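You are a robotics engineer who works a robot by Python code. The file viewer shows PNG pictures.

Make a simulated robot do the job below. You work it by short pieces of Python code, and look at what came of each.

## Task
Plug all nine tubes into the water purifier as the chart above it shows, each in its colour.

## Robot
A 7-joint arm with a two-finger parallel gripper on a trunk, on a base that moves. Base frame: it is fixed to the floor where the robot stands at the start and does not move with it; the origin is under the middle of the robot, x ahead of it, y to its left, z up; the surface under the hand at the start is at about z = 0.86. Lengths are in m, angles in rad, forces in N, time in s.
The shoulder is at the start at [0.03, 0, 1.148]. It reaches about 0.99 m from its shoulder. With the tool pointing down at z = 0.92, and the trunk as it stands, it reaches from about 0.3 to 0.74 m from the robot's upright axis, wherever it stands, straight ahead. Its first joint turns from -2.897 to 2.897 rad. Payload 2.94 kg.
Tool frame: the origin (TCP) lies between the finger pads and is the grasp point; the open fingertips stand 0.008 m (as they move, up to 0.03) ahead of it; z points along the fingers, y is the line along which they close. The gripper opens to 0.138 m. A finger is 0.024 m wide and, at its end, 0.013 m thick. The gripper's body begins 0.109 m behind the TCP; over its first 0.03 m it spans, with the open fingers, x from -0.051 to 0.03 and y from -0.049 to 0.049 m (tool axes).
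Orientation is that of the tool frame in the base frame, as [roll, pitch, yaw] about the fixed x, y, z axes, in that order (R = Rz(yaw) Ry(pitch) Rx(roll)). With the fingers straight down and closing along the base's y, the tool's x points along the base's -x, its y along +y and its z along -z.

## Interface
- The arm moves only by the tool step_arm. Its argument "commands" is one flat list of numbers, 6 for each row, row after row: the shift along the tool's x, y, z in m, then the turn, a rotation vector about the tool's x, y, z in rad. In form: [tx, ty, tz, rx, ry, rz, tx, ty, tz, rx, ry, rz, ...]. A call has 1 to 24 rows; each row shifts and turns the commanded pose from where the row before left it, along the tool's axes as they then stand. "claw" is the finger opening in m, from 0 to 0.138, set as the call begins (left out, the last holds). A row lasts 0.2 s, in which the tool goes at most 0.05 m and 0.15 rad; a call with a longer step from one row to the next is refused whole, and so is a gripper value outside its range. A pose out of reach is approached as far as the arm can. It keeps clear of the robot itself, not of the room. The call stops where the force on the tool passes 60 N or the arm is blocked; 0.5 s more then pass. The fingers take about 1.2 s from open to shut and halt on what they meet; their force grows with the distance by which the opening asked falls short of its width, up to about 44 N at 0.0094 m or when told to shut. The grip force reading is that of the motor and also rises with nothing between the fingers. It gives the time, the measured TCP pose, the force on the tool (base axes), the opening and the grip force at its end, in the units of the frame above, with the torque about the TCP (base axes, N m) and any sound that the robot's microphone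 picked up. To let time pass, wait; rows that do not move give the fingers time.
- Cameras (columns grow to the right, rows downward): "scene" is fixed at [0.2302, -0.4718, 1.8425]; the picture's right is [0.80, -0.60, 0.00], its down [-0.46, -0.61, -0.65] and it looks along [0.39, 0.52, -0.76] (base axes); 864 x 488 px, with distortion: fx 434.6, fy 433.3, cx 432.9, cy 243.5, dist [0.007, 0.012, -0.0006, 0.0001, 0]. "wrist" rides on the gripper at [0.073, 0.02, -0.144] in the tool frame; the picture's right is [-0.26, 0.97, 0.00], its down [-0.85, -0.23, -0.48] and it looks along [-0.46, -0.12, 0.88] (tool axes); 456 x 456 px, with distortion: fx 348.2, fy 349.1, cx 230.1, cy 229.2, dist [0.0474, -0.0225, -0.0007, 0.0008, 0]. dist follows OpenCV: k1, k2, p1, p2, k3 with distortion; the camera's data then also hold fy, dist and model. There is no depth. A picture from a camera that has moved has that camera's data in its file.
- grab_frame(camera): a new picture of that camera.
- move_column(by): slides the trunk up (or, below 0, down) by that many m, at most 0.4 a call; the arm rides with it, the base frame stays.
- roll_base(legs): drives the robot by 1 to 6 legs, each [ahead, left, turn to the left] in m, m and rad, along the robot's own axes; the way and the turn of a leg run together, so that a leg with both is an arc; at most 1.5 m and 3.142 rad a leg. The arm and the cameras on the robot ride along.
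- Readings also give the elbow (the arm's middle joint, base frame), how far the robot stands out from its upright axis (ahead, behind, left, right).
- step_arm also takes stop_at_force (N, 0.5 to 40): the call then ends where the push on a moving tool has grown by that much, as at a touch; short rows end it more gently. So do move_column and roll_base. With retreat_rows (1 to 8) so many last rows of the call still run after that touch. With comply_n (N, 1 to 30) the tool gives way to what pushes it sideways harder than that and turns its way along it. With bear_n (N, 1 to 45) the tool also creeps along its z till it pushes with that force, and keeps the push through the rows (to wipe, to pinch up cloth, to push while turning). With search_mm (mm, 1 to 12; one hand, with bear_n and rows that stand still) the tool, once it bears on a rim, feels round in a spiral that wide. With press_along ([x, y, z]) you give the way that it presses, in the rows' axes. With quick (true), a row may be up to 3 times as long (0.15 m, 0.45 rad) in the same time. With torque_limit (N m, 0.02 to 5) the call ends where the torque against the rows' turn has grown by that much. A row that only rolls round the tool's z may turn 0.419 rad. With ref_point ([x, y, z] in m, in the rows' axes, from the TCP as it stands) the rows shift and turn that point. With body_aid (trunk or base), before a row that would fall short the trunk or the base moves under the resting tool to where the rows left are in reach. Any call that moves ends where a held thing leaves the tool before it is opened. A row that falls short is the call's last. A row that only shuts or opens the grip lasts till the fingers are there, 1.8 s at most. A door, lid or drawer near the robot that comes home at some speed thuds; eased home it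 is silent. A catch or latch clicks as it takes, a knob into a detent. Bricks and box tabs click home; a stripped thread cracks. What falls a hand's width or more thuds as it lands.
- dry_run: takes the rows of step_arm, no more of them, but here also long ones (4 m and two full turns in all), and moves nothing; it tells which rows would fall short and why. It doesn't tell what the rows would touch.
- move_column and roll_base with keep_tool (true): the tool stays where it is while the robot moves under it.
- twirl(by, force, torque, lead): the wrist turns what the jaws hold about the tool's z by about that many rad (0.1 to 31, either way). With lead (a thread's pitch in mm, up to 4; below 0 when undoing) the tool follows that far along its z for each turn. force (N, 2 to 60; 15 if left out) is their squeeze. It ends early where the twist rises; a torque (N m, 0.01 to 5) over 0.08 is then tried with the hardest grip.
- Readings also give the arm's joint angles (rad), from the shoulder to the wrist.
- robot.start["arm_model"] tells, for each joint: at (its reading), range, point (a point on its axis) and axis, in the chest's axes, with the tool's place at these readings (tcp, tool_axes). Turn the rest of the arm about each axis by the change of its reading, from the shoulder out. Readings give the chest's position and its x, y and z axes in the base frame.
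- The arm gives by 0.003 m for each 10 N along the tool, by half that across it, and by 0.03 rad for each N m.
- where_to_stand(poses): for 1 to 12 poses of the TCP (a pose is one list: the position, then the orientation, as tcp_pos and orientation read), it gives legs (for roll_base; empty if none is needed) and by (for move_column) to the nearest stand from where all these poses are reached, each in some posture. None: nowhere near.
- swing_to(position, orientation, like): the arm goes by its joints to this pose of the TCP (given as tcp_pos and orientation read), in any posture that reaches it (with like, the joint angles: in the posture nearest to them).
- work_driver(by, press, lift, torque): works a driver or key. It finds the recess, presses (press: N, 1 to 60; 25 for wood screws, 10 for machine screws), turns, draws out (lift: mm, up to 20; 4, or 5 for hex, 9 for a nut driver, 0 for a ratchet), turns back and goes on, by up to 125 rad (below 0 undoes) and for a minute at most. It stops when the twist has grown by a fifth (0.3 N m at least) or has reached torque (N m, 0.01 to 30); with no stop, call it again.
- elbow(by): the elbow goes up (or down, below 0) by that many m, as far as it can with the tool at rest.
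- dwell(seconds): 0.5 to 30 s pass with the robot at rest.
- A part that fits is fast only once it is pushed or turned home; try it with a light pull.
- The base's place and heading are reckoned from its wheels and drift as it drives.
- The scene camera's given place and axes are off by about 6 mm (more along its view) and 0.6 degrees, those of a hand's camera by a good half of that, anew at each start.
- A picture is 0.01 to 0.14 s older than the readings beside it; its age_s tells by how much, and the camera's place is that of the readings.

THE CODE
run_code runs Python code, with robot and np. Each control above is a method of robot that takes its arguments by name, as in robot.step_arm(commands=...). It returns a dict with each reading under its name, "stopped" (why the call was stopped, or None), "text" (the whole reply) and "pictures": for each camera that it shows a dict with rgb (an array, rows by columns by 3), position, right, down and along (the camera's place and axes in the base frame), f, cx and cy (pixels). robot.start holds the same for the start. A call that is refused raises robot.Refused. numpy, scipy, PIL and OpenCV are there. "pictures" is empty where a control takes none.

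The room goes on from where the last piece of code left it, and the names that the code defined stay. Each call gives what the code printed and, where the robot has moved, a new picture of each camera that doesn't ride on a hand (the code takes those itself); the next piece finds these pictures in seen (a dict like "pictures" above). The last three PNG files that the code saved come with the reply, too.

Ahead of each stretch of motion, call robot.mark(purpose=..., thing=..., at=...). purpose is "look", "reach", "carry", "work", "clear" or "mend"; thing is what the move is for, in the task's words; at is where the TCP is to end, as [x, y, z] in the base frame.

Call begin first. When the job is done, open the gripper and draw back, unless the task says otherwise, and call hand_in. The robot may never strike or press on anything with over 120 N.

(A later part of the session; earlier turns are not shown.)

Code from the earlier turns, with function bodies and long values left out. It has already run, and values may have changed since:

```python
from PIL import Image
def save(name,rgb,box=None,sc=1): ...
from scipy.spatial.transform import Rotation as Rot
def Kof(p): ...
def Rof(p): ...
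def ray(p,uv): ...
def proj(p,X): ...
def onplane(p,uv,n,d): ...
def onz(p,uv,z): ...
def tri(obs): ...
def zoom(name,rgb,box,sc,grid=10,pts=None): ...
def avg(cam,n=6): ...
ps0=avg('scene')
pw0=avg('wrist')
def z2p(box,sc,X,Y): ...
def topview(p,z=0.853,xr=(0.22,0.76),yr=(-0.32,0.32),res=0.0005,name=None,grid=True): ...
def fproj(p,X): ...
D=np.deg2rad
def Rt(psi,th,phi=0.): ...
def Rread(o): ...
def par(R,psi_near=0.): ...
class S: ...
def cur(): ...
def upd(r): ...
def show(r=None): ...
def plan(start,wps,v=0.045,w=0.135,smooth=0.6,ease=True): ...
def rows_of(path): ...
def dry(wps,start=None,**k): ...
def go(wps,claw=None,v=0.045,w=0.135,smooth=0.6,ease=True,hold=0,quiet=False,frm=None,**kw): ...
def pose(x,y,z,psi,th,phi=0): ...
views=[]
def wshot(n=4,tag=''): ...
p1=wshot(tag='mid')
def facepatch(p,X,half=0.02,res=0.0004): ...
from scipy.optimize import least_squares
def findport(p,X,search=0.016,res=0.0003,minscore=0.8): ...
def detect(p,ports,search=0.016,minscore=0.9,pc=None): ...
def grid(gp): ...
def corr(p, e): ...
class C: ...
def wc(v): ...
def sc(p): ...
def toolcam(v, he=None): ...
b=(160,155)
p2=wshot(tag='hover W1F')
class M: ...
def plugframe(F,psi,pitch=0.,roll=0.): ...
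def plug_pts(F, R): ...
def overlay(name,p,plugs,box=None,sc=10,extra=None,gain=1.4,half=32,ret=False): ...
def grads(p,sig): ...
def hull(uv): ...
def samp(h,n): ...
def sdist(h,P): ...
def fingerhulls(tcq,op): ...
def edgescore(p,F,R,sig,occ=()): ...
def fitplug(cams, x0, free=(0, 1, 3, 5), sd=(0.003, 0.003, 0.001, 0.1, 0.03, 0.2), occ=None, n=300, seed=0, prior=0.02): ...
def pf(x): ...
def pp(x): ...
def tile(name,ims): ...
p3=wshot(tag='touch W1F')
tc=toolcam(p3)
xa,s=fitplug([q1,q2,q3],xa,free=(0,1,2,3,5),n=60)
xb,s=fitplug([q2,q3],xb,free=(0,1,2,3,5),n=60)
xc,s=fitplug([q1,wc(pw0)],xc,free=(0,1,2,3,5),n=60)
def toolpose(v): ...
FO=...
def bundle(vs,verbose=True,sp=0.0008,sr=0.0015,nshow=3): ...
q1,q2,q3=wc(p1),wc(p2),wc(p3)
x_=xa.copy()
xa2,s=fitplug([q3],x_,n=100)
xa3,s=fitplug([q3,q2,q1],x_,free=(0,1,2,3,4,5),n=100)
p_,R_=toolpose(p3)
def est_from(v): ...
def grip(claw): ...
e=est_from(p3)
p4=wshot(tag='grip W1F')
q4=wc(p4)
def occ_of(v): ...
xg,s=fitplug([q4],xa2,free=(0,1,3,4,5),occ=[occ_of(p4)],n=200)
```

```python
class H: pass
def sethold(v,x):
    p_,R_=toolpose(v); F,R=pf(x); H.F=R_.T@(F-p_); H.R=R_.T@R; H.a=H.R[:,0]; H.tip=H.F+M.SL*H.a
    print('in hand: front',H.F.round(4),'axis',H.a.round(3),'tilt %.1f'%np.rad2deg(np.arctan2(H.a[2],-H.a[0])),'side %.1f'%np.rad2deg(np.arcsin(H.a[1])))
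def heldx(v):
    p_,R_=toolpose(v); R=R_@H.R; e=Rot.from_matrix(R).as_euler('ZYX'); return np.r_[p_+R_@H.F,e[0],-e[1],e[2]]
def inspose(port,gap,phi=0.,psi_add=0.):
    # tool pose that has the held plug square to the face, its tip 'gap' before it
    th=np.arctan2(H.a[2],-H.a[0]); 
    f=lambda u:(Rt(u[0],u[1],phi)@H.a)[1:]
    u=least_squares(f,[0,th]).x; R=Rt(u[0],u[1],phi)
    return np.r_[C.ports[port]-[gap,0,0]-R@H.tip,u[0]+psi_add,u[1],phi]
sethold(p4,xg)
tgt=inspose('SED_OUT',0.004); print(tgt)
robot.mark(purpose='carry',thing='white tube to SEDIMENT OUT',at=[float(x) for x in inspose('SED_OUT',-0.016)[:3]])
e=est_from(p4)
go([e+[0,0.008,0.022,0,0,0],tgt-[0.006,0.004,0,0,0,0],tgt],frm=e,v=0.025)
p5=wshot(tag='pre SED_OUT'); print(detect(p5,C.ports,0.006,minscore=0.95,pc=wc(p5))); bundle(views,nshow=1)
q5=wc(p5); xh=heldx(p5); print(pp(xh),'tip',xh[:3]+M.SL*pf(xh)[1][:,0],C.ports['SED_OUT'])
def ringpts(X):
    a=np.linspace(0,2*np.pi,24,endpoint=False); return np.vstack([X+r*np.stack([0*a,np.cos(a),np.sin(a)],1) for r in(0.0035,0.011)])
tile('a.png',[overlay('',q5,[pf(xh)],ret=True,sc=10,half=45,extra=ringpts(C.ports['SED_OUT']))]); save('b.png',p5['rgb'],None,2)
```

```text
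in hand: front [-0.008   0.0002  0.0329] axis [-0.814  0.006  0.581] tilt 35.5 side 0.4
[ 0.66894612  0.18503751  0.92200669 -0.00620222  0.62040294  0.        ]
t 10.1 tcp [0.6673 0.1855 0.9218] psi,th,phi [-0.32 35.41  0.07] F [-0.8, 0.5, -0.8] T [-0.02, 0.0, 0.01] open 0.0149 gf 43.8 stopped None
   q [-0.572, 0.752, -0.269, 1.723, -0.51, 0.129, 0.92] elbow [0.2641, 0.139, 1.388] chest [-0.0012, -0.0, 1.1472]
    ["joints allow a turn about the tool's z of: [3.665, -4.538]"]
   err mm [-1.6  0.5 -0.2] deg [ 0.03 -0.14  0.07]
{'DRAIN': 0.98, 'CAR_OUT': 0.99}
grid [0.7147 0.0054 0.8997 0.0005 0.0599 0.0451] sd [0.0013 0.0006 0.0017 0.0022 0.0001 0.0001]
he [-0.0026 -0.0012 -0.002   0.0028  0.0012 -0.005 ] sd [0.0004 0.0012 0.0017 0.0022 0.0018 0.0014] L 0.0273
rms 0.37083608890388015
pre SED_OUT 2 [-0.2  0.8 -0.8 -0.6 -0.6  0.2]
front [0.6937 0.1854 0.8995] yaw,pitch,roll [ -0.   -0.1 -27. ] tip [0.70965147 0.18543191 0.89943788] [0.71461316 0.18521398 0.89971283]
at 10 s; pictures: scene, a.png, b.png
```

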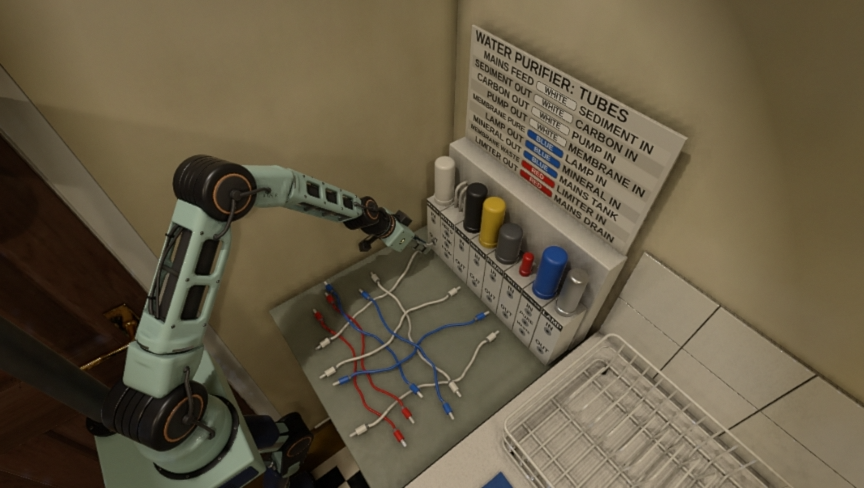

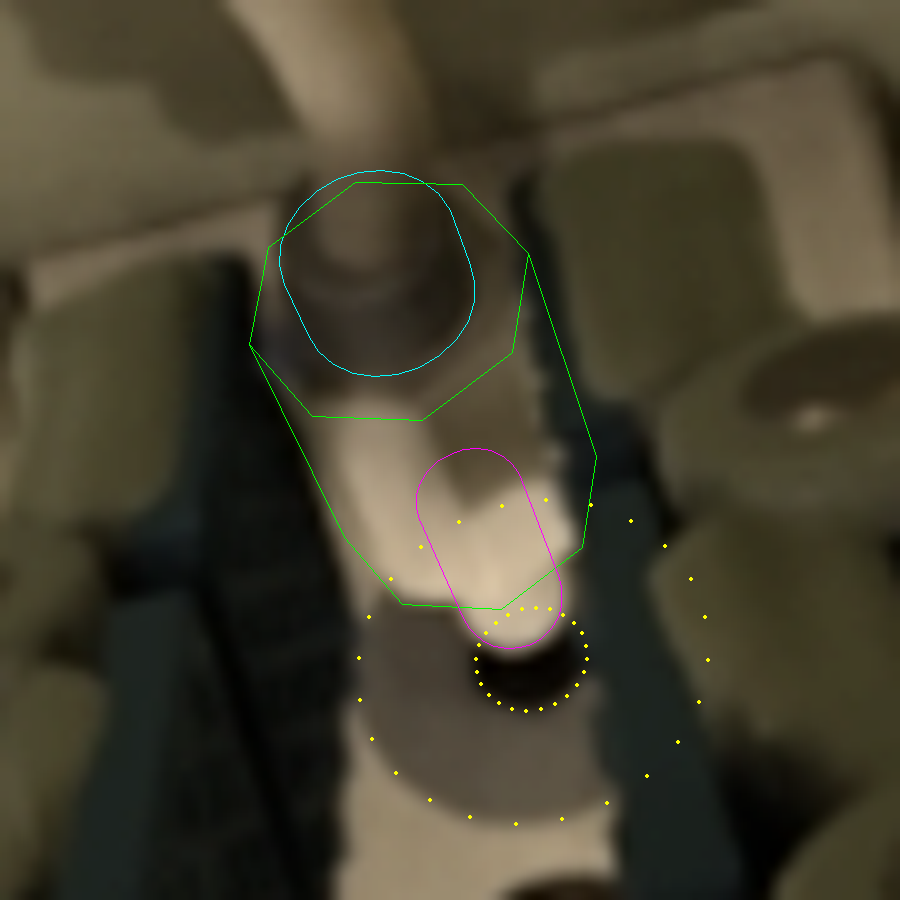

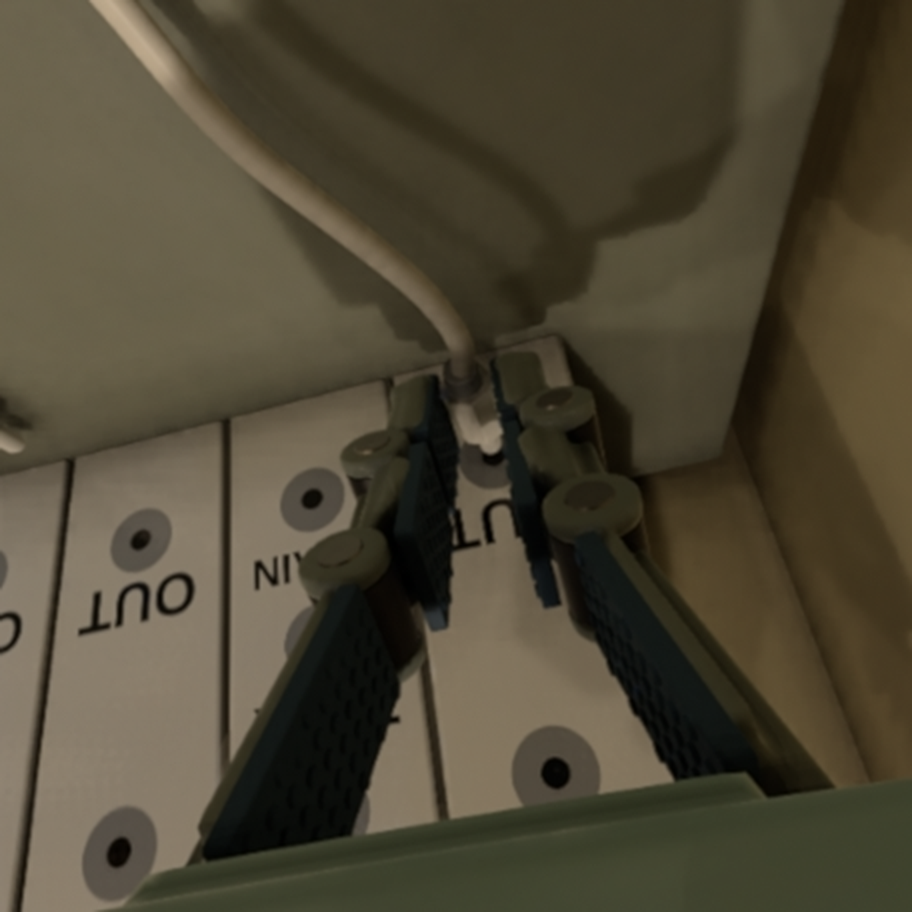

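```python
robot.mark(purpose='work',thing='white tube into SEDIMENT OUT',at=[float(x) for x in inspose('SED_OUT',-0.016)[:3]])
e=est_from(p5); t0=inspose('SED_OUT',0.003); t1=inspose('SED_OUT',-0.019)
r=go([t0,t1],frm=e,v=0.002,smooth=0,ease=False,stop_at_force=8)
def look_ins(port,tag,name='a.png'):
    v=wshot(tag=tag); d=detect(v,C.ports,0.006,minscore=0.95,pc=wc(v)); refine(v)
    q=wc(v); xh=heldx(v); tip=xh[:3]+M.SL*pf(xh)[1][:,0]
    print(list(d),pp(xh),'tip-port mm',((tip-C.ports[port])*1e3).round(1))
    tile(name,[overlay('',q,[pf(xh)],ret=True,sc=10,half=45,extra=ringpts(C.ports[port])),Image.fromarray(v['rgb']).resize((912,912),Image.LANCZOS)])
    return v
def refine(v,sp=0.0008,sr=0.0015):
    ks=list(v.get('obs',{}))
    if not ks: return
    X=np.array([C.ports[k] for k in ks]);U=np.array([v['obs'][k] for k in ks]); q0=corr(v,C.he)
    s=least_squares(lambda e:np.r_[e[:3]/sp,e[3:]/sr,((fproj(corr(q0,e),X)-U)/0.2).ravel()],np.zeros(6),x_scale=1e-3,loss='soft_l1',f_scale=2.); v['e']=s.x
p6=look_ins('SED_OUT','ins1')
```

```text
t 12.5 tcp [0.6803 0.1847 0.9227] psi,th,phi [-0.23 35.58 -0.12] F [-0.4, 0.1, 1.8] T [-0.03, -0.02, -0.03] open 0.0149 gf 44.1 stopped stopped in row 10: the force on the tool changed by as much as was asked; the commanded pose now lies on the row's line, as far along as the tool got
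   q [-0.529, 0.771, -0.23, 1.669, -0.506, 0.161, 0.892] elbow [0.2677, 0.1331, 1.3805] chest [-0.0014, 0.0001, 1.1472]
    ["joints allow a turn about the tool's z of: [3.665, -4.538]", "stopped in row 10: the force on the tool changed by as much as was asked; the commanded pose now lies on the row's line, as far along as the tool got"]
   err mm [-11.7  -0.4   0.9] deg [ 0.12  0.03 -0.12]
['DRAIN', 'CAR_IN', 'CAR_OUT'] front [0.7065 0.1856 0.9013] yaw,pitch,roll [  0.1  -0.  -27.1] tip-port mm [7.8 0.4 1.5]
at 13 s; pictures: scene, a.png
```

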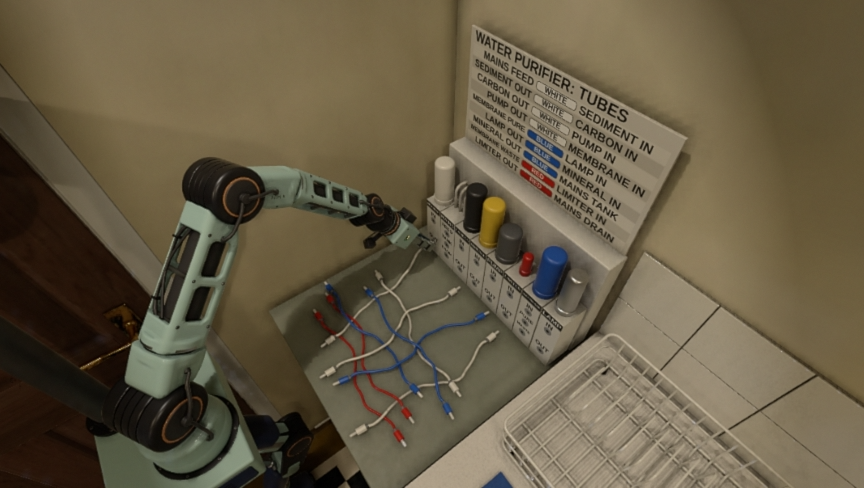

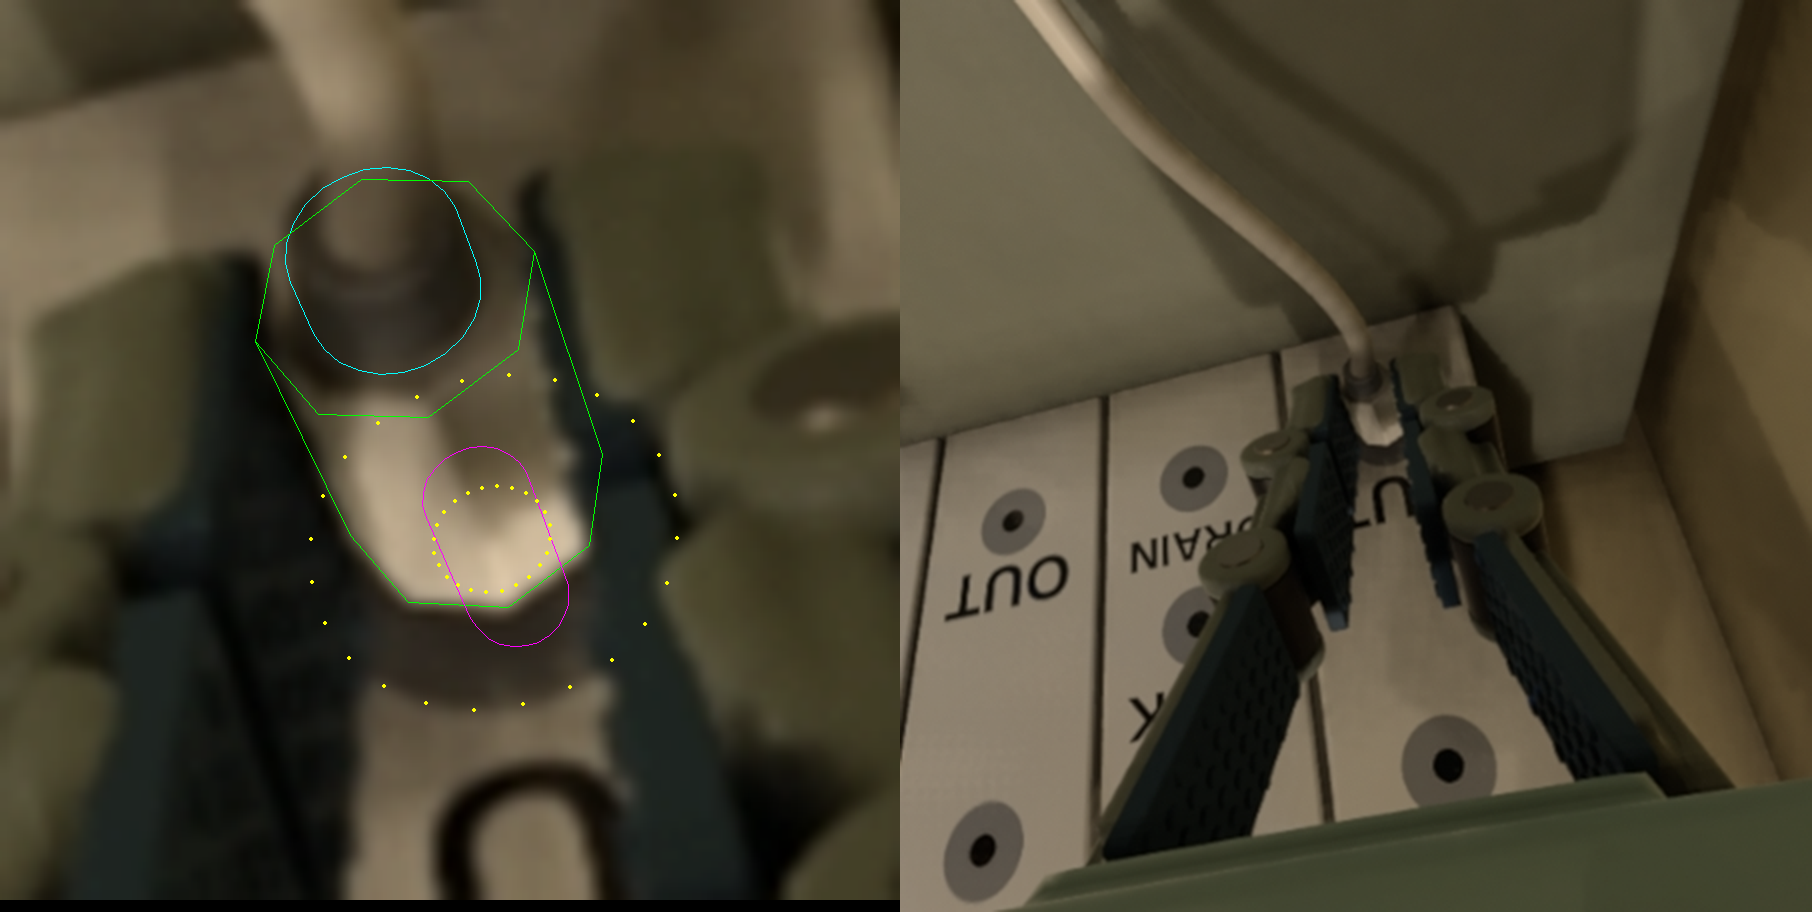

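```python
e=est_from(p6)
r=go([e+[0.014,0,0,0,0,0]],frm=e,v=0.0015,smooth=0,ease=False,stop_at_force=28)
p7=look_ins('SED_OUT','ins2')
```

```text
t 14.8 tcp [0.686  0.1861 0.9226] psi,th,phi [-0.15 34.95 -0.26] F [-16.6, 0.9, 4.5] T [-0.03, 0.3, 0.02] open 0.0149 gf 43.3 stopped None
   q [-0.496, 0.784, -0.195, 1.634, -0.503, 0.192, 0.867] elbow [0.2756, 0.1285, 1.3775] chest [-0.0019, -0.0003, 1.1478]
    ["joints allow a turn about the tool's z of: [3.491, -4.363]", 'heard: snap']
   err mm [-8.8  0.6 -0.8] deg [ 0.09 -0.56 -0.2 ]
['DRAIN', 'CAR_OUT'] front [0.7118 0.1855 0.9005] yaw,pitch,roll [  0.2  -0.5 -27.3] tip-port mm [13.2  0.4  0.7]
at 15 s; pictures: scene, a.png
```

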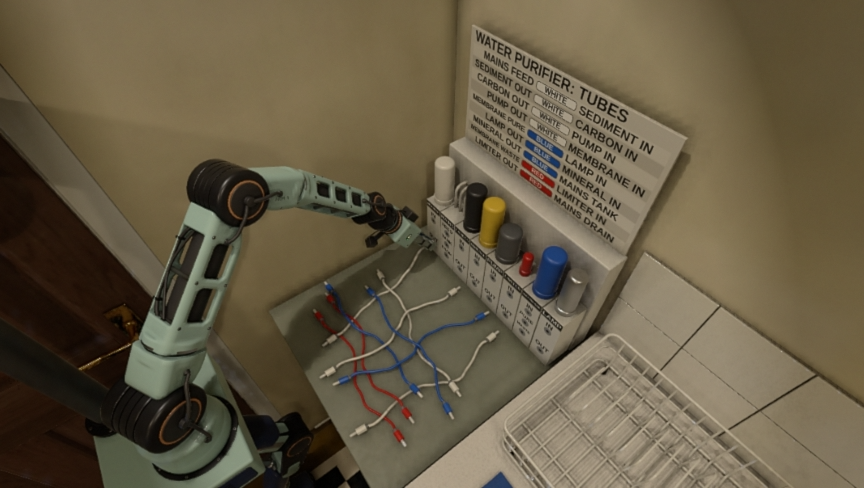

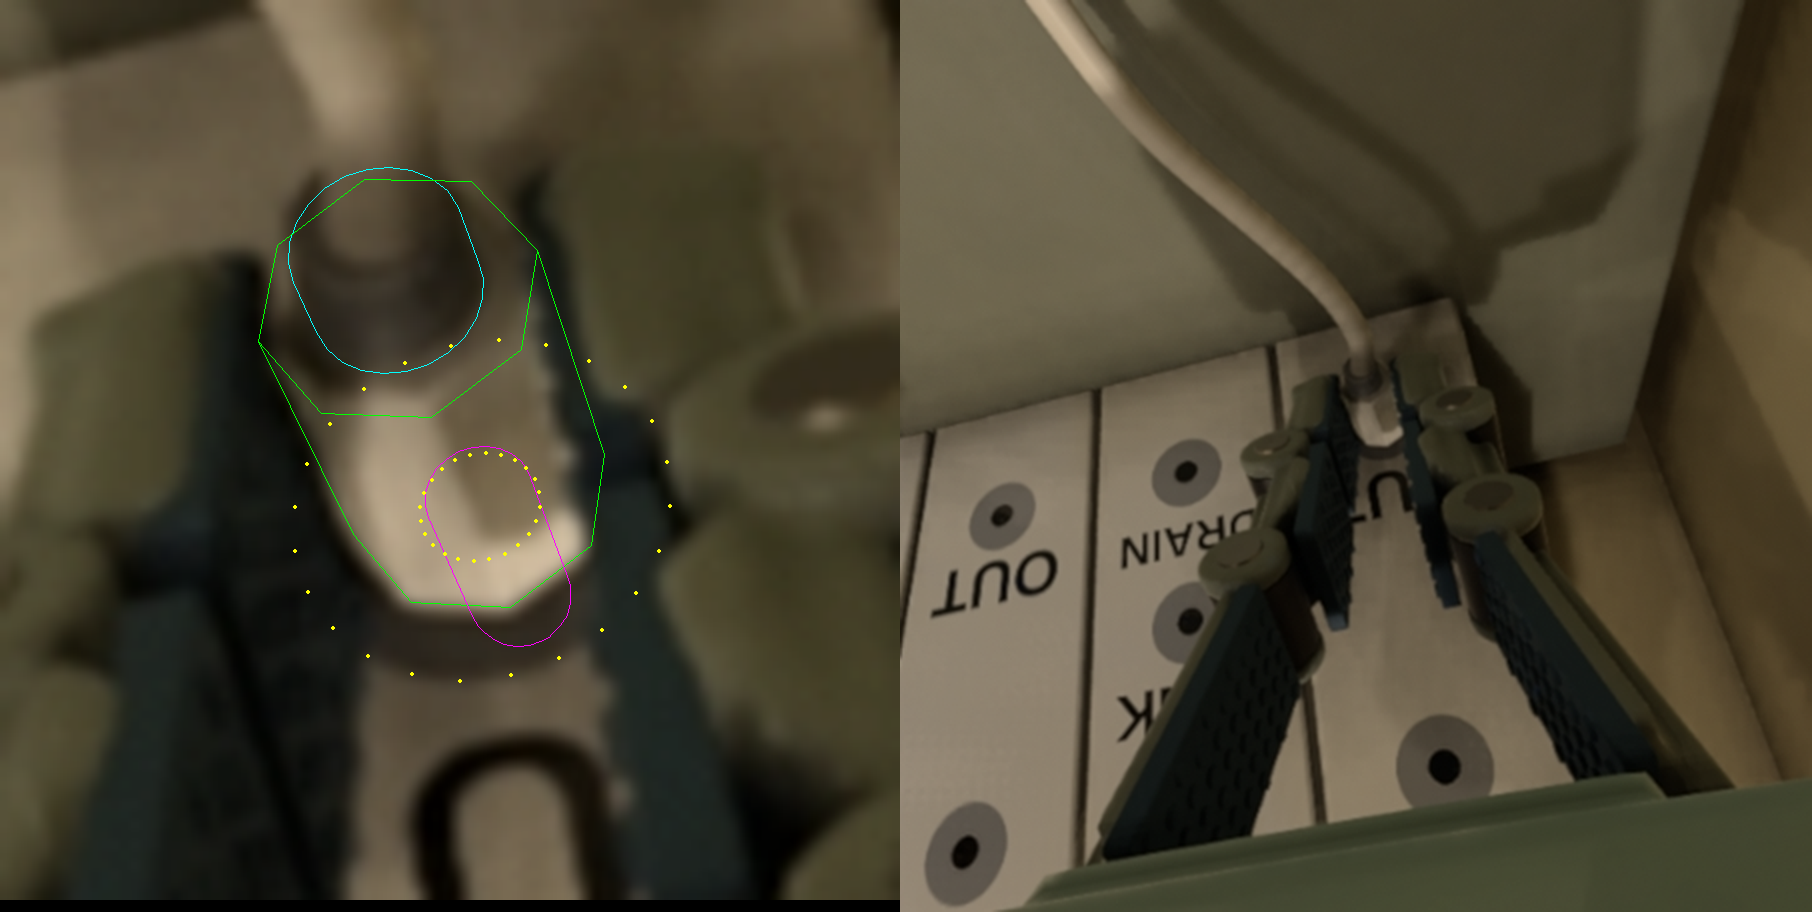

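```python
r=go([S.cmd-[0.0125,0,0,0,0,0]],frm=S.cmd,v=0.006,smooth=0,ease=False,hold=2)
p8=look_ins('SED_OUT','pull')
topview(sc(seen['scene']),z=C.zt+0.005,name='b.png')
```

```text
t 16.0 tcp [0.6855 0.186  0.9222] psi,th,phi [-0.07 36.04  0.03] F [5.2, 1.2, 1.8] T [0.0, -0.03, 0.07] open 0.0149 gf 43.3 stopped None
   q [-0.534, 0.778, -0.241, 1.663, -0.504, 0.147, 0.892] elbow [0.2726, 0.1338, 1.3794] chest [0.0003, -0.0007, 1.1474]
    ['mean force: [5.19, 0.58, 1.67]', "joints allow a turn about the tool's z of: [3.665, -4.538]"]
   err mm [ 3.2  0.5 -1.2] deg [0.17 0.53 0.09]
['DRAIN', 'CAR_OUT'] front [0.7119 0.1854 0.9005] yaw,pitch,roll [  0.2   0.6 -27.1] tip-port mm [13.3  0.2  1. ]
at 16 s; pictures: scene, a.png, b.png
```

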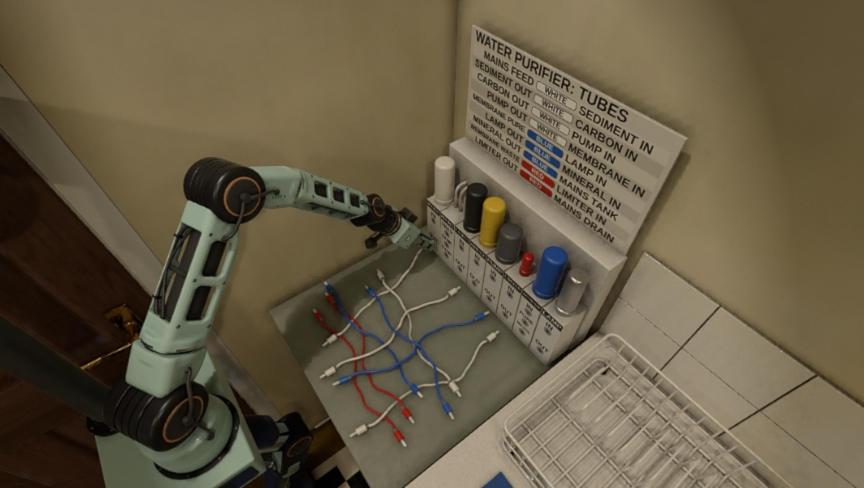

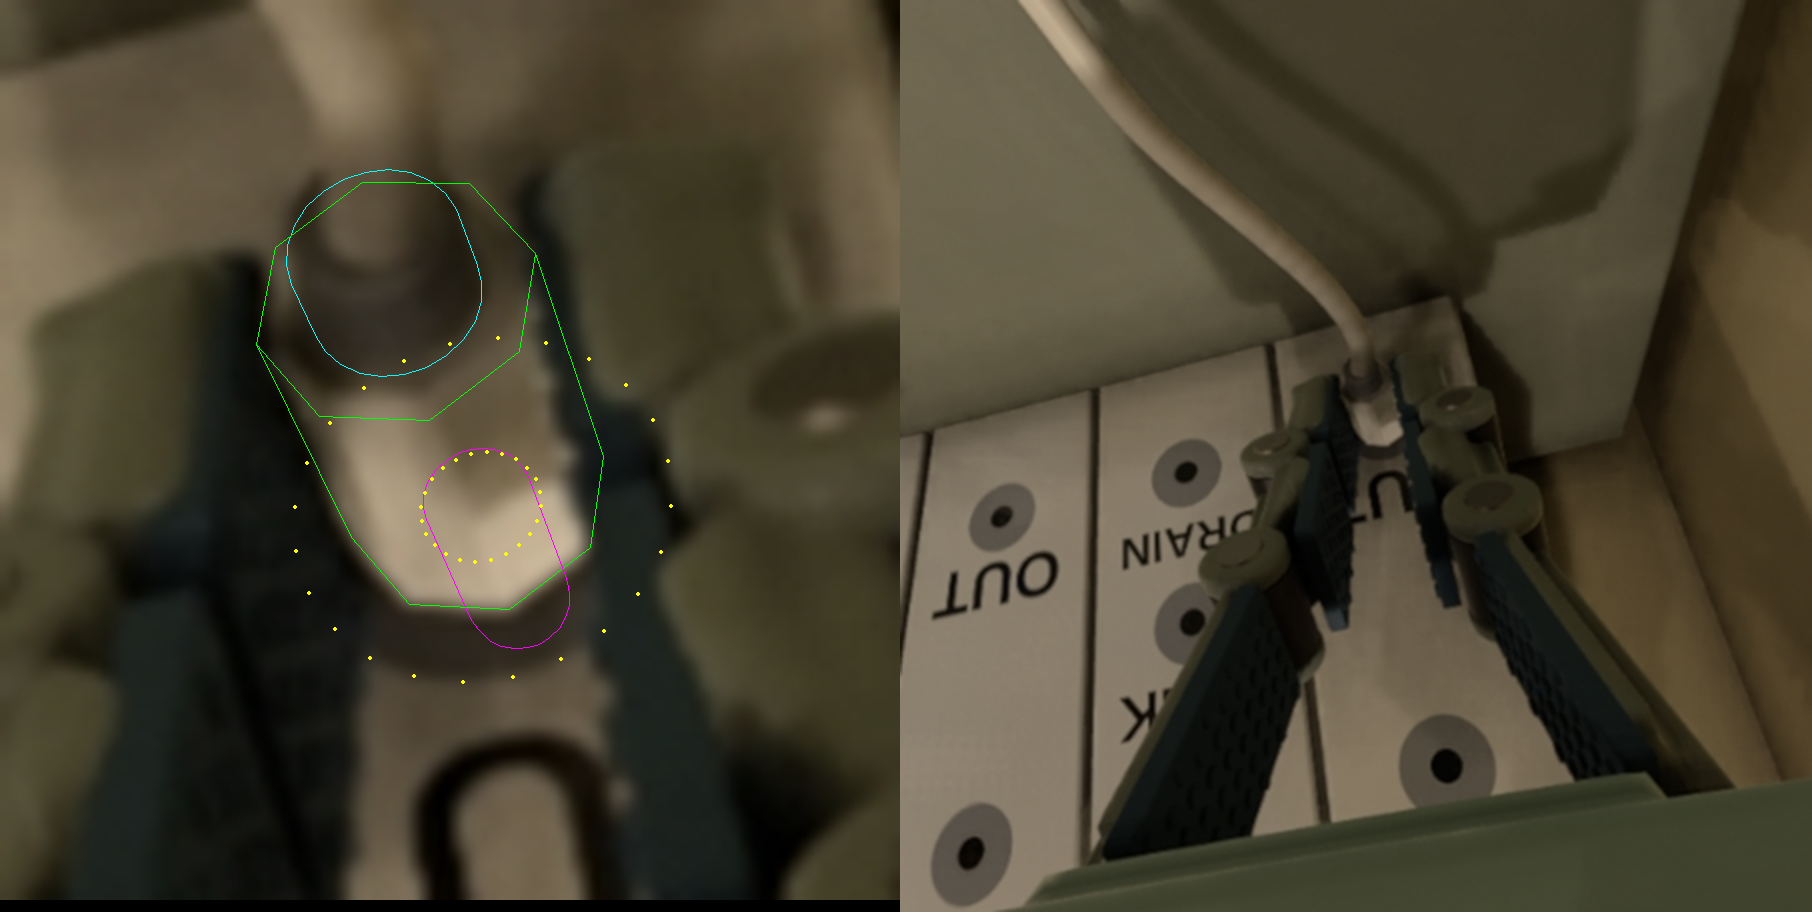

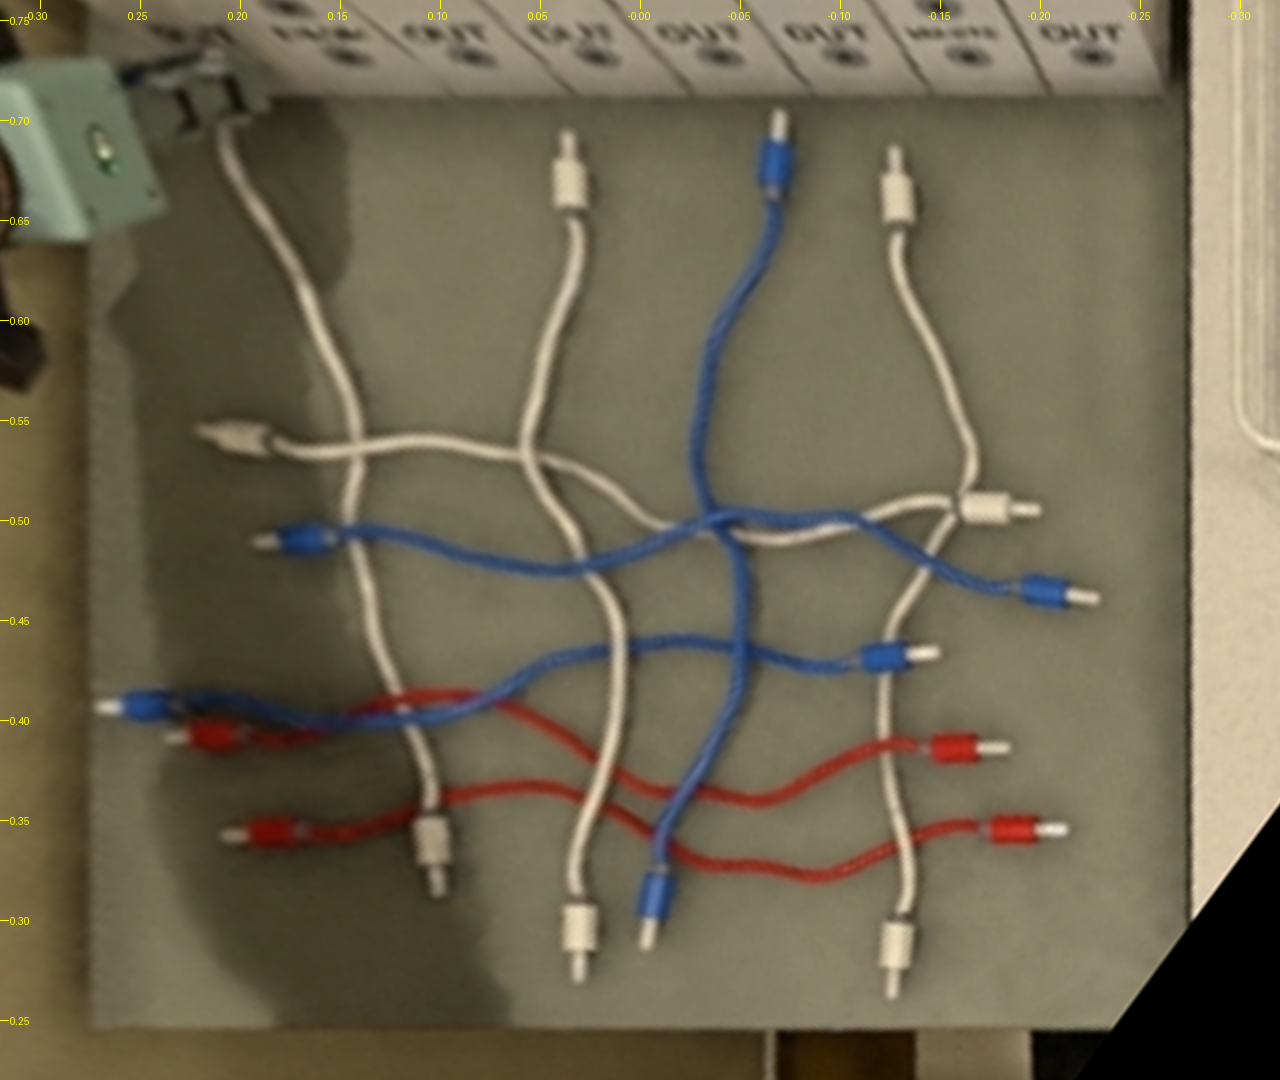

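```python
C.zp=C.gp[2]-0.0316
def grasp_pose(x,th=35.,fwd=None,down=None,psi_near=0.,phi=0.):
    t=D(th); Lf=0.0268
    if fwd is None: fwd=Lf*np.sin(t)+0.012*np.cos(t)+0.0014
    if down is None: down=Lf*np.cos(t)+0.012*np.sin(t)-0.0054
    psi=x[3]+2*np.pi*np.round((psi_near-x[3])/(2*np.pi)); a=np.array([np.cos(psi),np.sin(psi),0])
    return np.r_[x[:3]-fwd*a+[0,0,down],psi,t,phi]
def back(ps,d,up=0.):
    o=np.array(ps,float).copy(); o[:3]+=-d*Rt(*ps[3:])[:,2]+[0,0,up]; return o
xb,s=fitplug([wc(p2),wc(p3),wc(p4)],xb,free=(0,1,2,3,5),n=40); print(pp(xb),s,C.zp)
g=grasp_pose(xb); g[2]=C.zp+0.0234; print(g)
robot.mark(purpose='clear',thing='white tube in SEDIMENT OUT',at=[float(x) for x in back(cur(),0.04)[:3]])
grip(0.03)
robot.mark(purpose='reach',thing='second white tube, plug nearest the purifier',at=[float(x) for x in g[:3]])
e=S.cmd
go([back(e,0.04),back(g,0.03,0.025),back(g,0.006,0.006),g],frm=e,v=0.035)
def look_grasp(x0,tag,name='a.png',zfix=True,n=150):
    v=wshot(tag=tag); d=detect(v,C.ports,0.006,minscore=0.95,pc=wc(v)); refine(v)
    x0=np.array(x0,float)
    if zfix: x0[2]=C.zp
    x,s=fitplug([wc(v)],x0,occ=[occ_of(v)],n=n,sd=(0.002,0.002,0.001,0.06,0.03,0.25)); print(list(d),pp(x),round(s,2))
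    tile(name,[overlay('',wc(v),[pf(x)],ret=True,sc=10,half=45),Image.fromarray(v['rgb']).resize((912,912),Image.LANCZOS)])
    return v,x
v,x=look_grasp(xb,'at W2F')
e=est_from(v); g=grasp_pose(x); print('correction mm',((g-e)[:3]*1e3).round(1),np.rad2deg(g-e)[3:].round(1))
```

```text
front [0.6746 0.0354 0.8691] yaw,pitch,roll [  1.    0.  -14.1] 3.6976027818030652 0.8681128268053598
[0.64803757 0.03491656 0.89151283 0.0179609  0.61086524 0.        ]
t 17.0 tcp [0.686  0.1845 0.9221] psi,th,phi [-0.13 35.98  0.03] F [-0.2, -0.6, 0.4] T [0.0, 0.0, 0.0] open 0.0298 gf 0.2 stopped None
   q [-0.529, 0.778, -0.236, 1.662, -0.504, 0.15, 0.888] elbow [0.2723, 0.1339, 1.3814] chest [-0.0002, -0.0007, 1.1474]
    ['mean force: [0.93, 0.61, 0.73]', "joints allow a turn about the tool's z of: [3.665, -4.538]"]
t 19.2 tcp [0.6488 0.035  0.8914] psi,th,phi [ 1.09 35.24 -0.12] F [-1.0, 0.0, 2.1] T [0.0, 0.02, 0.03] open 0.0298 gf 0.0 stopped None
   q [-0.209, 0.714, -0.175, 1.915, -0.571, -0.11, 0.681] elbow [0.2869, 0.0509, 1.3991] chest [-0.0004, -0.0005, 1.1477]
    ["joints allow a turn about the tool's z of: [5.236, -5.411]"]
   err mm [ 0.8  0.1 -0.1] deg [ 0.07  0.24 -0.12]
['DRAIN', 'LIM_OUT'] front [0.6763 0.035  0.8681] yaw,pitch,roll [  2.1   0.  -20.7] 3.55
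correction mm [ 0.6 -0.5 -0.1] [ 1.  -0.3  0.1]
at 19 s; pictures: scene, a.png
```

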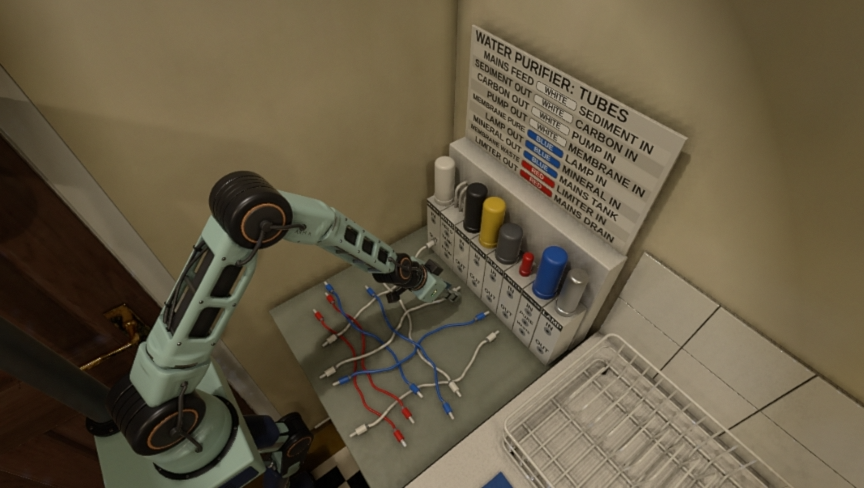

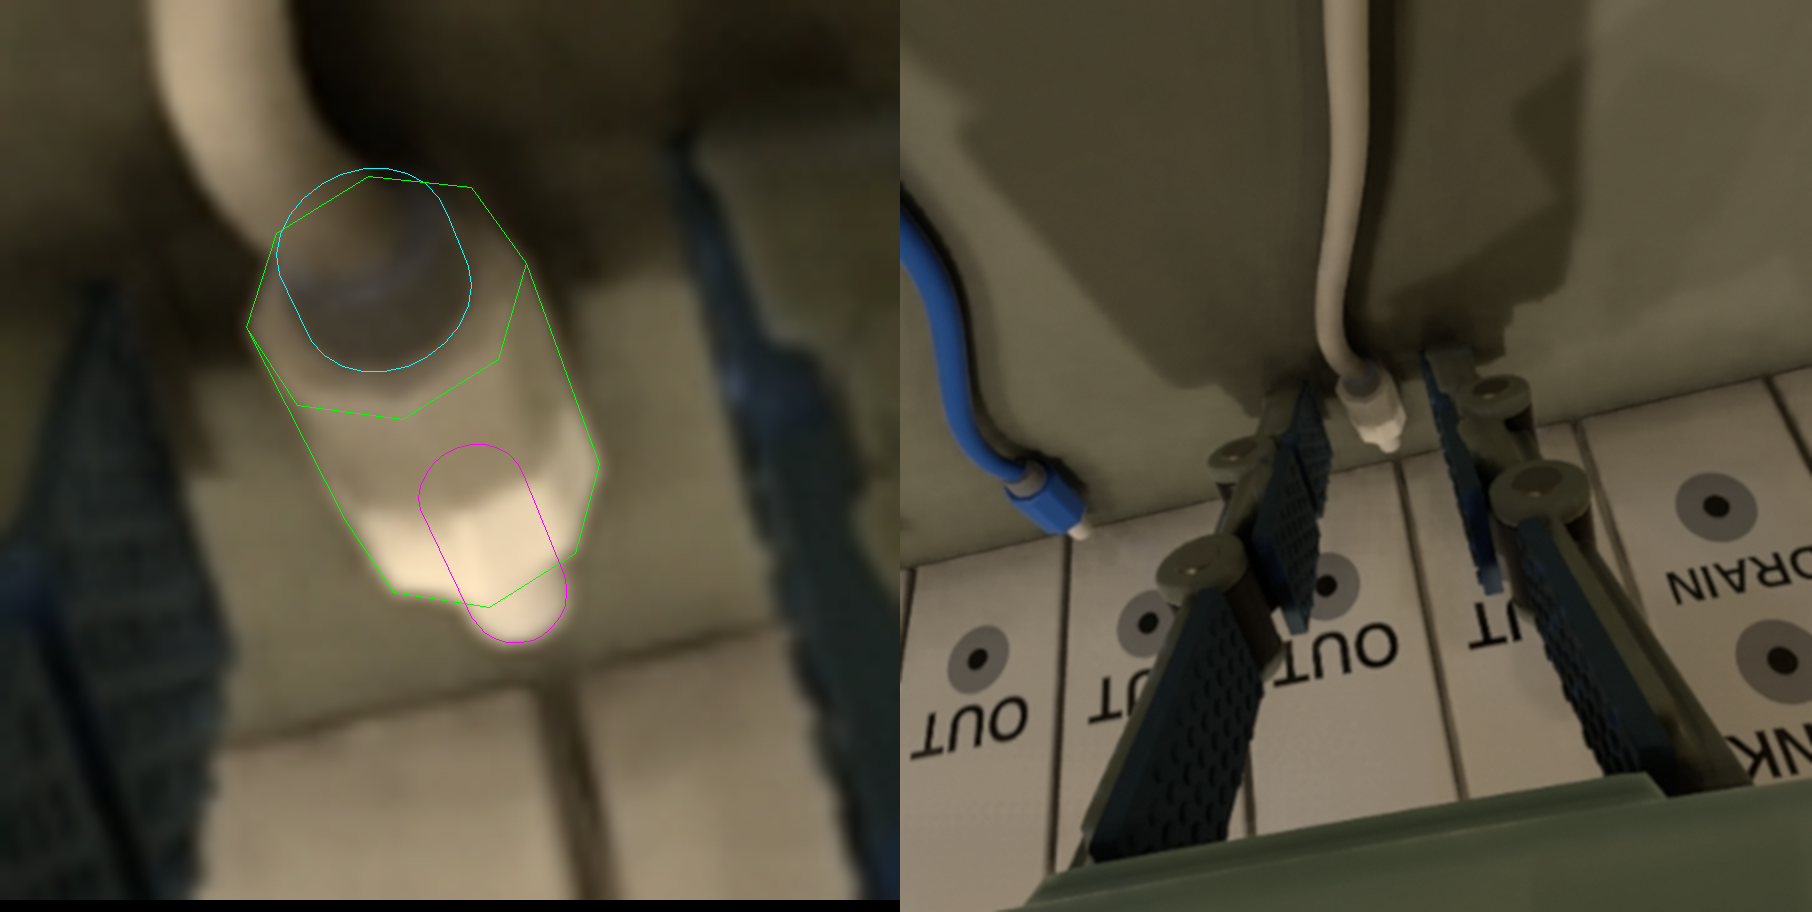

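```python
def close_on(x,tag,d=np.zeros(6),e=None):
    if np.any(d): 
        r=go([e+d],frm=e,smooth=0,ease=False,quiet=True)
    grip(0.0)
    v=wshot(tag=tag); detect(v,C.ports,0.006,minscore=0.95,pc=wc(v)); refine(v)
    x2,s=fitplug([wc(v)],x,free=(0,1,3,4,5),sd=(0.0015,0.0015,0.001,0.04,0.015,0.2),occ=[occ_of(v)],n=150); print(pp(x2),round(s,2))
    sethold(v,x2); return v,x2
def pre_look(port,tag,name='a.png',refit=True):
    v=wshot(tag=tag); d=detect(v,C.ports,0.006,minscore=0.95,pc=wc(v)); refine(v)
    q=wc(v); xh=heldx(v); tip=xh[:3]+M.SL*pf(xh)[1][:,0]
    print(list(d),pp(xh),'tip-port mm',((tip-C.ports[port])*1e3).round(1))
    tile(name,[overlay('',q,[pf(xh)],ret=True,sc=10,half=45,extra=ringpts(C.ports[port])),Image.fromarray(v['rgb']).resize((912,912),Image.LANCZOS)])
    return v
v,x=close_on(x,'grip W2F')
tile('b.png',[overlay('',wc(v),[pf(x)],ret=True,sc=8,half=45)])
assert 0.011<S.last['opening']<0.017
port='CAR_OUT'; tgt=inspose(port,0.004)
robot.mark(purpose='carry',thing='white tube to CARBON OUT',at=[float(x) for x in inspose(port,-0.016)[:3]])
e=est_from(v)
go([e+[0,0.004,0.02,0,0,0],tgt-[0.006,0.002,0,0,0,0],tgt],frm=e,v=0.025)
v=pre_look(port,'pre '+port)
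```

```text
t 20.2 tcp [0.6488 0.0356 0.8897] psi,th,phi [ 1.16 35.24 -0.03] F [-0.3, 0.5, 1.9] T [-0.05, -0.02, 0.01] open 0.0145 gf 43.9 stopped None
   q [-0.211, 0.716, -0.178, 1.915, -0.571, -0.115, 0.681] elbow [0.2861, 0.0469, 1.3971] chest [-0.0003, -0.0005, 1.1476]
    ['mean force: [-0.33, -0.23, 2.03]', "joints allow a turn about the tool's z of: [5.236, -5.411]"]
front [0.6766 0.035  0.8681] yaw,pitch,roll [  1.9  -0.2 -19.6] 3.07
in hand: front [-0.0094  0.0002  0.0343] axis [-0.815  0.013  0.58 ] tilt 35.4 side 0.8
t 21.4 tcp [0.6669 0.0655 0.9204] psi,th,phi [-0.7  35.12  0.03] F [0.0, -0.1, -0.5] T [0.01, -0.02, 0.01] open 0.0145 gf 44.0 stopped None
   q [-0.253, 0.681, -0.145, 1.84, -0.532, 0.023, 0.709] elbow [0.2786, 0.0591, 1.4064] chest [-0.0001, -0.0005, 1.1476]
    ["joints allow a turn about the tool's z of: [5.585, -4.538]"]
   err mm [-0.2 -0.  -1.9] deg [ 0.05 -0.3   0.03]
['TANK', 'DRAIN', 'MIN_OUT', 'PUMP_OUT'] front [0.6944 0.0657 0.899 ] yaw,pitch,roll [  0.   -0.2 -19.5] tip-port mm [-4.3  0.4 -0.7]
at 22 s; pictures: scene, b.png, a.png
```

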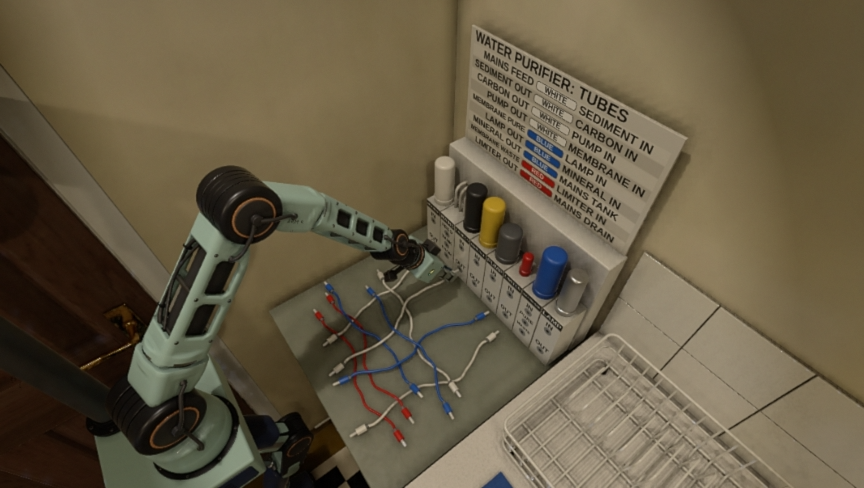

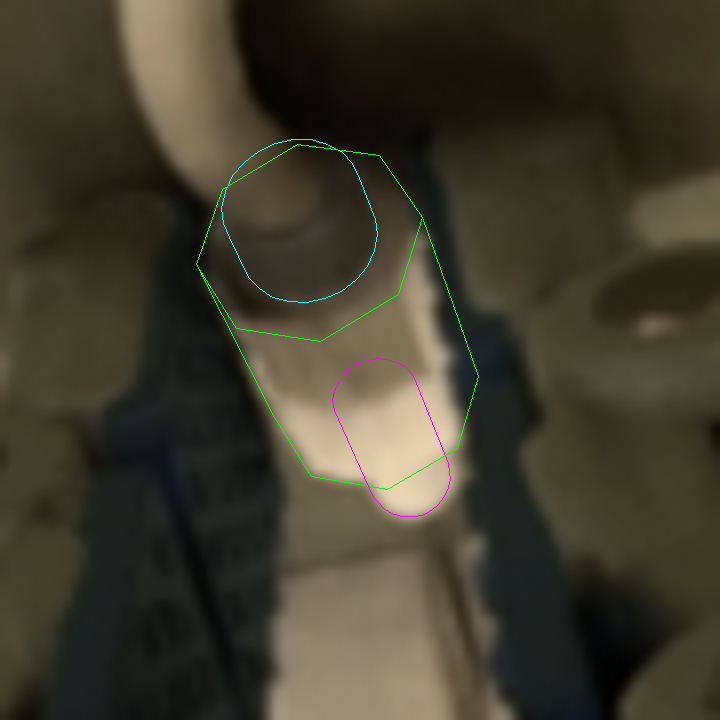

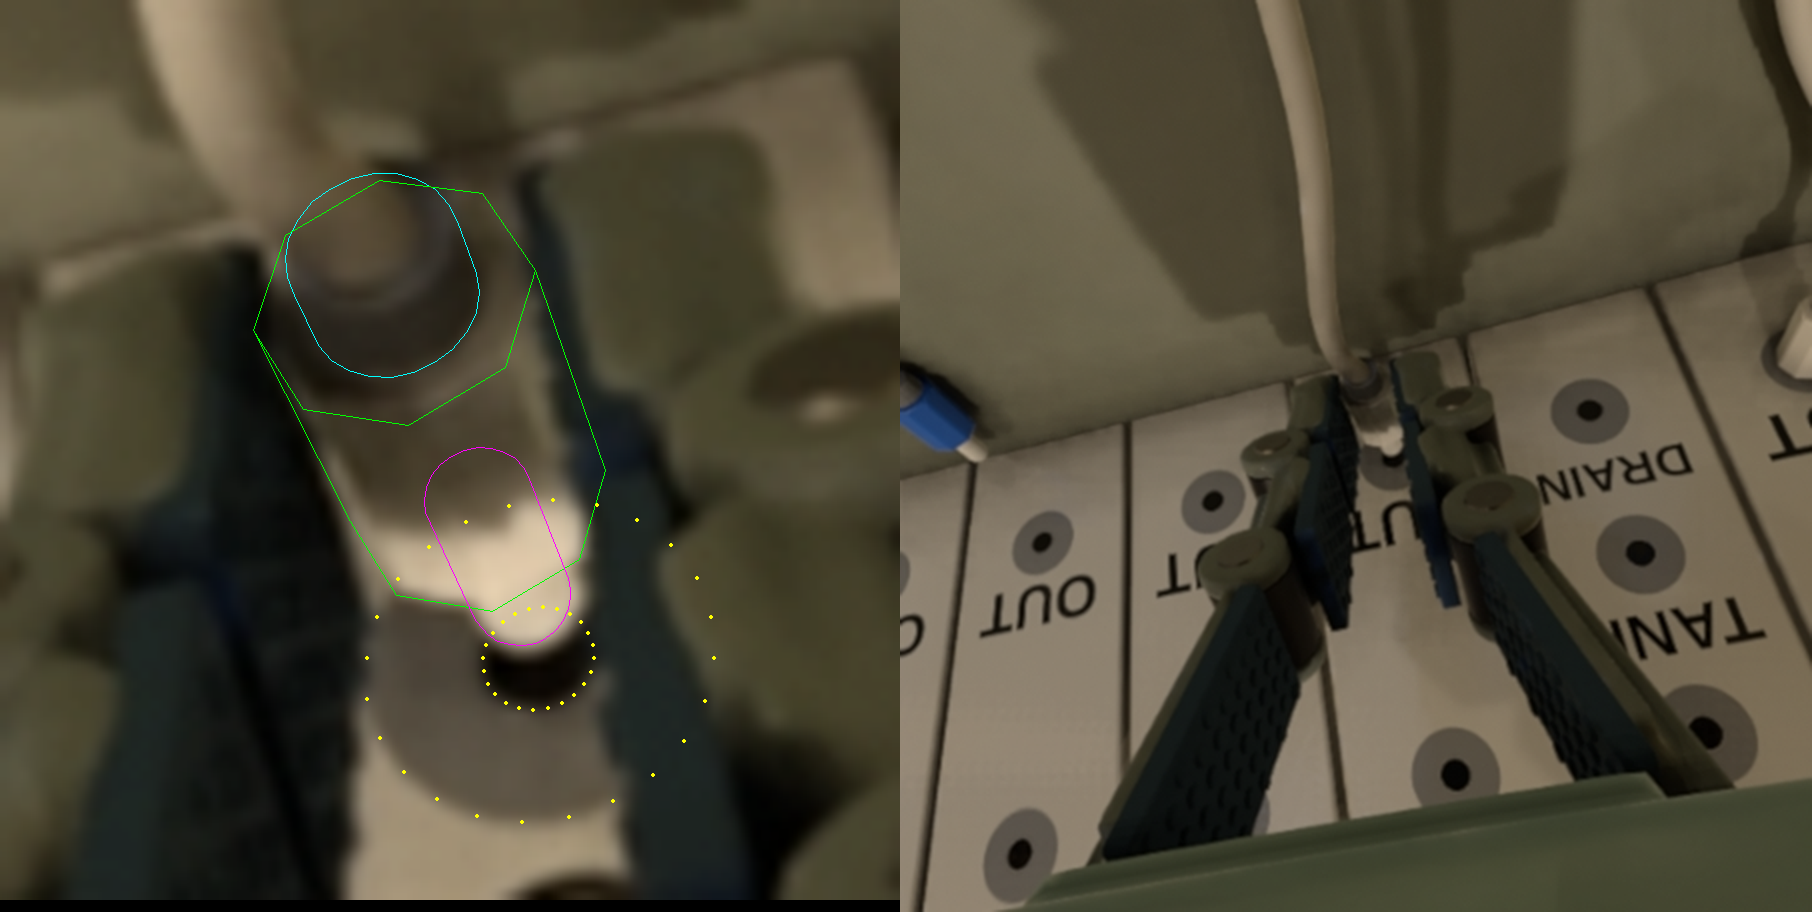

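```python
def push(port,v,thing,phi=0.,depth=0.0235,dz=0.0003):
    robot.mark(purpose='work',thing=thing,at=[float(x) for x in inspose(port,-0.0155,phi)[:3]])
    e=est_from(v); o=np.array([0,0,dz,0,0,0]); t0=inspose(port,0.002,phi)+o; t1=inspose(port,-depth,phi)+o
    r=go([t0,t1],frm=e,v=0.004,smooth=0,ease=False,stop_at_force=28,hold=1)
    snap='snap' in r['text']
    c=cur(); tip=c[:3]+Rt(*c[3:])@H.tip; print('snap',snap,'tip-port mm',((tip-C.ports[port])*1e3).round(1))
    if snap and not r['stopped']:
        fx=-r['contact_force'][0]; b=fx/1900+0.002
        r=go([S.cmd-[b,0,0,0,0,0]],frm=S.cmd,v=0.006,smooth=0,ease=False,hold=1)
        c=cur(); tip=c[:3]+Rt(*c[3:])@H.tip; print('after pull: tip-port mm',((tip-C.ports[port])*1e3).round(1))
    return snap
ok=push(port,v,'white tube into CARBON OUT')
v=pre_look(port,'seated '+port)
topview(sc(avg('scene',3)),z=C.zt+0.005,name='b.png')
vv=[u for u in views if u['tag'] in('at W2F','grip W2F')]
xB,s=fitplug([wc(u) for u in vv],[0.689,-0.07,C.zp,D(-8),0,0]); print(pp(xB),s)
overlay('c.png',wc(vv[0]),[pf(xB)],half=40)
```

```text
t 23.7 tcp [0.6874 0.0658 0.9219] psi,th,phi [-0.6  34.84 -0.4 ] F [-15.6, 1.1, 5.0] T [0.0, 0.22, -0.05] open 0.0145 gf 43.7 stopped None
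   q [-0.199, 0.721, -0.082, 1.747, -0.534, 0.089, 0.682] elbow [0.2882, 0.0478, 1.3949] chest [-0.0031, 0.0002, 1.1474]
    ["joints allow a turn about the tool's z of: [4.014, -4.363]", 'heard: snap']
   err mm [-7.2  0.3 -0.7] deg [ 0.15 -0.59 -0.4 ]
snap True tip-port mm [16.   0.2 -0.8]
t 24.5 tcp [0.6869 0.0657 0.9214] psi,th,phi [-0.56 35.81 -0.17] F [1.7, -0.4, 1.5] T [0.01, -0.06, 0.01] open 0.0145 gf 44.1 stopped None
   q [-0.227, 0.712, -0.12, 1.773, -0.531, 0.049, 0.695] elbow [0.2862, 0.0526, 1.3978] chest [0.0004, 0.0006, 1.1484]
    ["joints allow a turn about the tool's z of: [4.014, -4.363]"]
   err mm [ 2.5  0.2 -1.2] deg [ 0.2   0.38 -0.17]
after pull: tip-port mm [15.9  0.3 -0.6]
['TANK', 'DRAIN', 'MIN_OUT', 'PUMP_OUT'] front [0.714  0.0652 0.9001] yaw,pitch,roll [  0.1   0.4 -19.8] tip-port mm [15.3 -0.1  0.4]
front [ 0.6867 -0.0695  0.8681] yaw,pitch,roll [-8.9  0.  12.2] 2.815498615315341
at 25 s; pictures: scene, a.png, b.png, c.png
```

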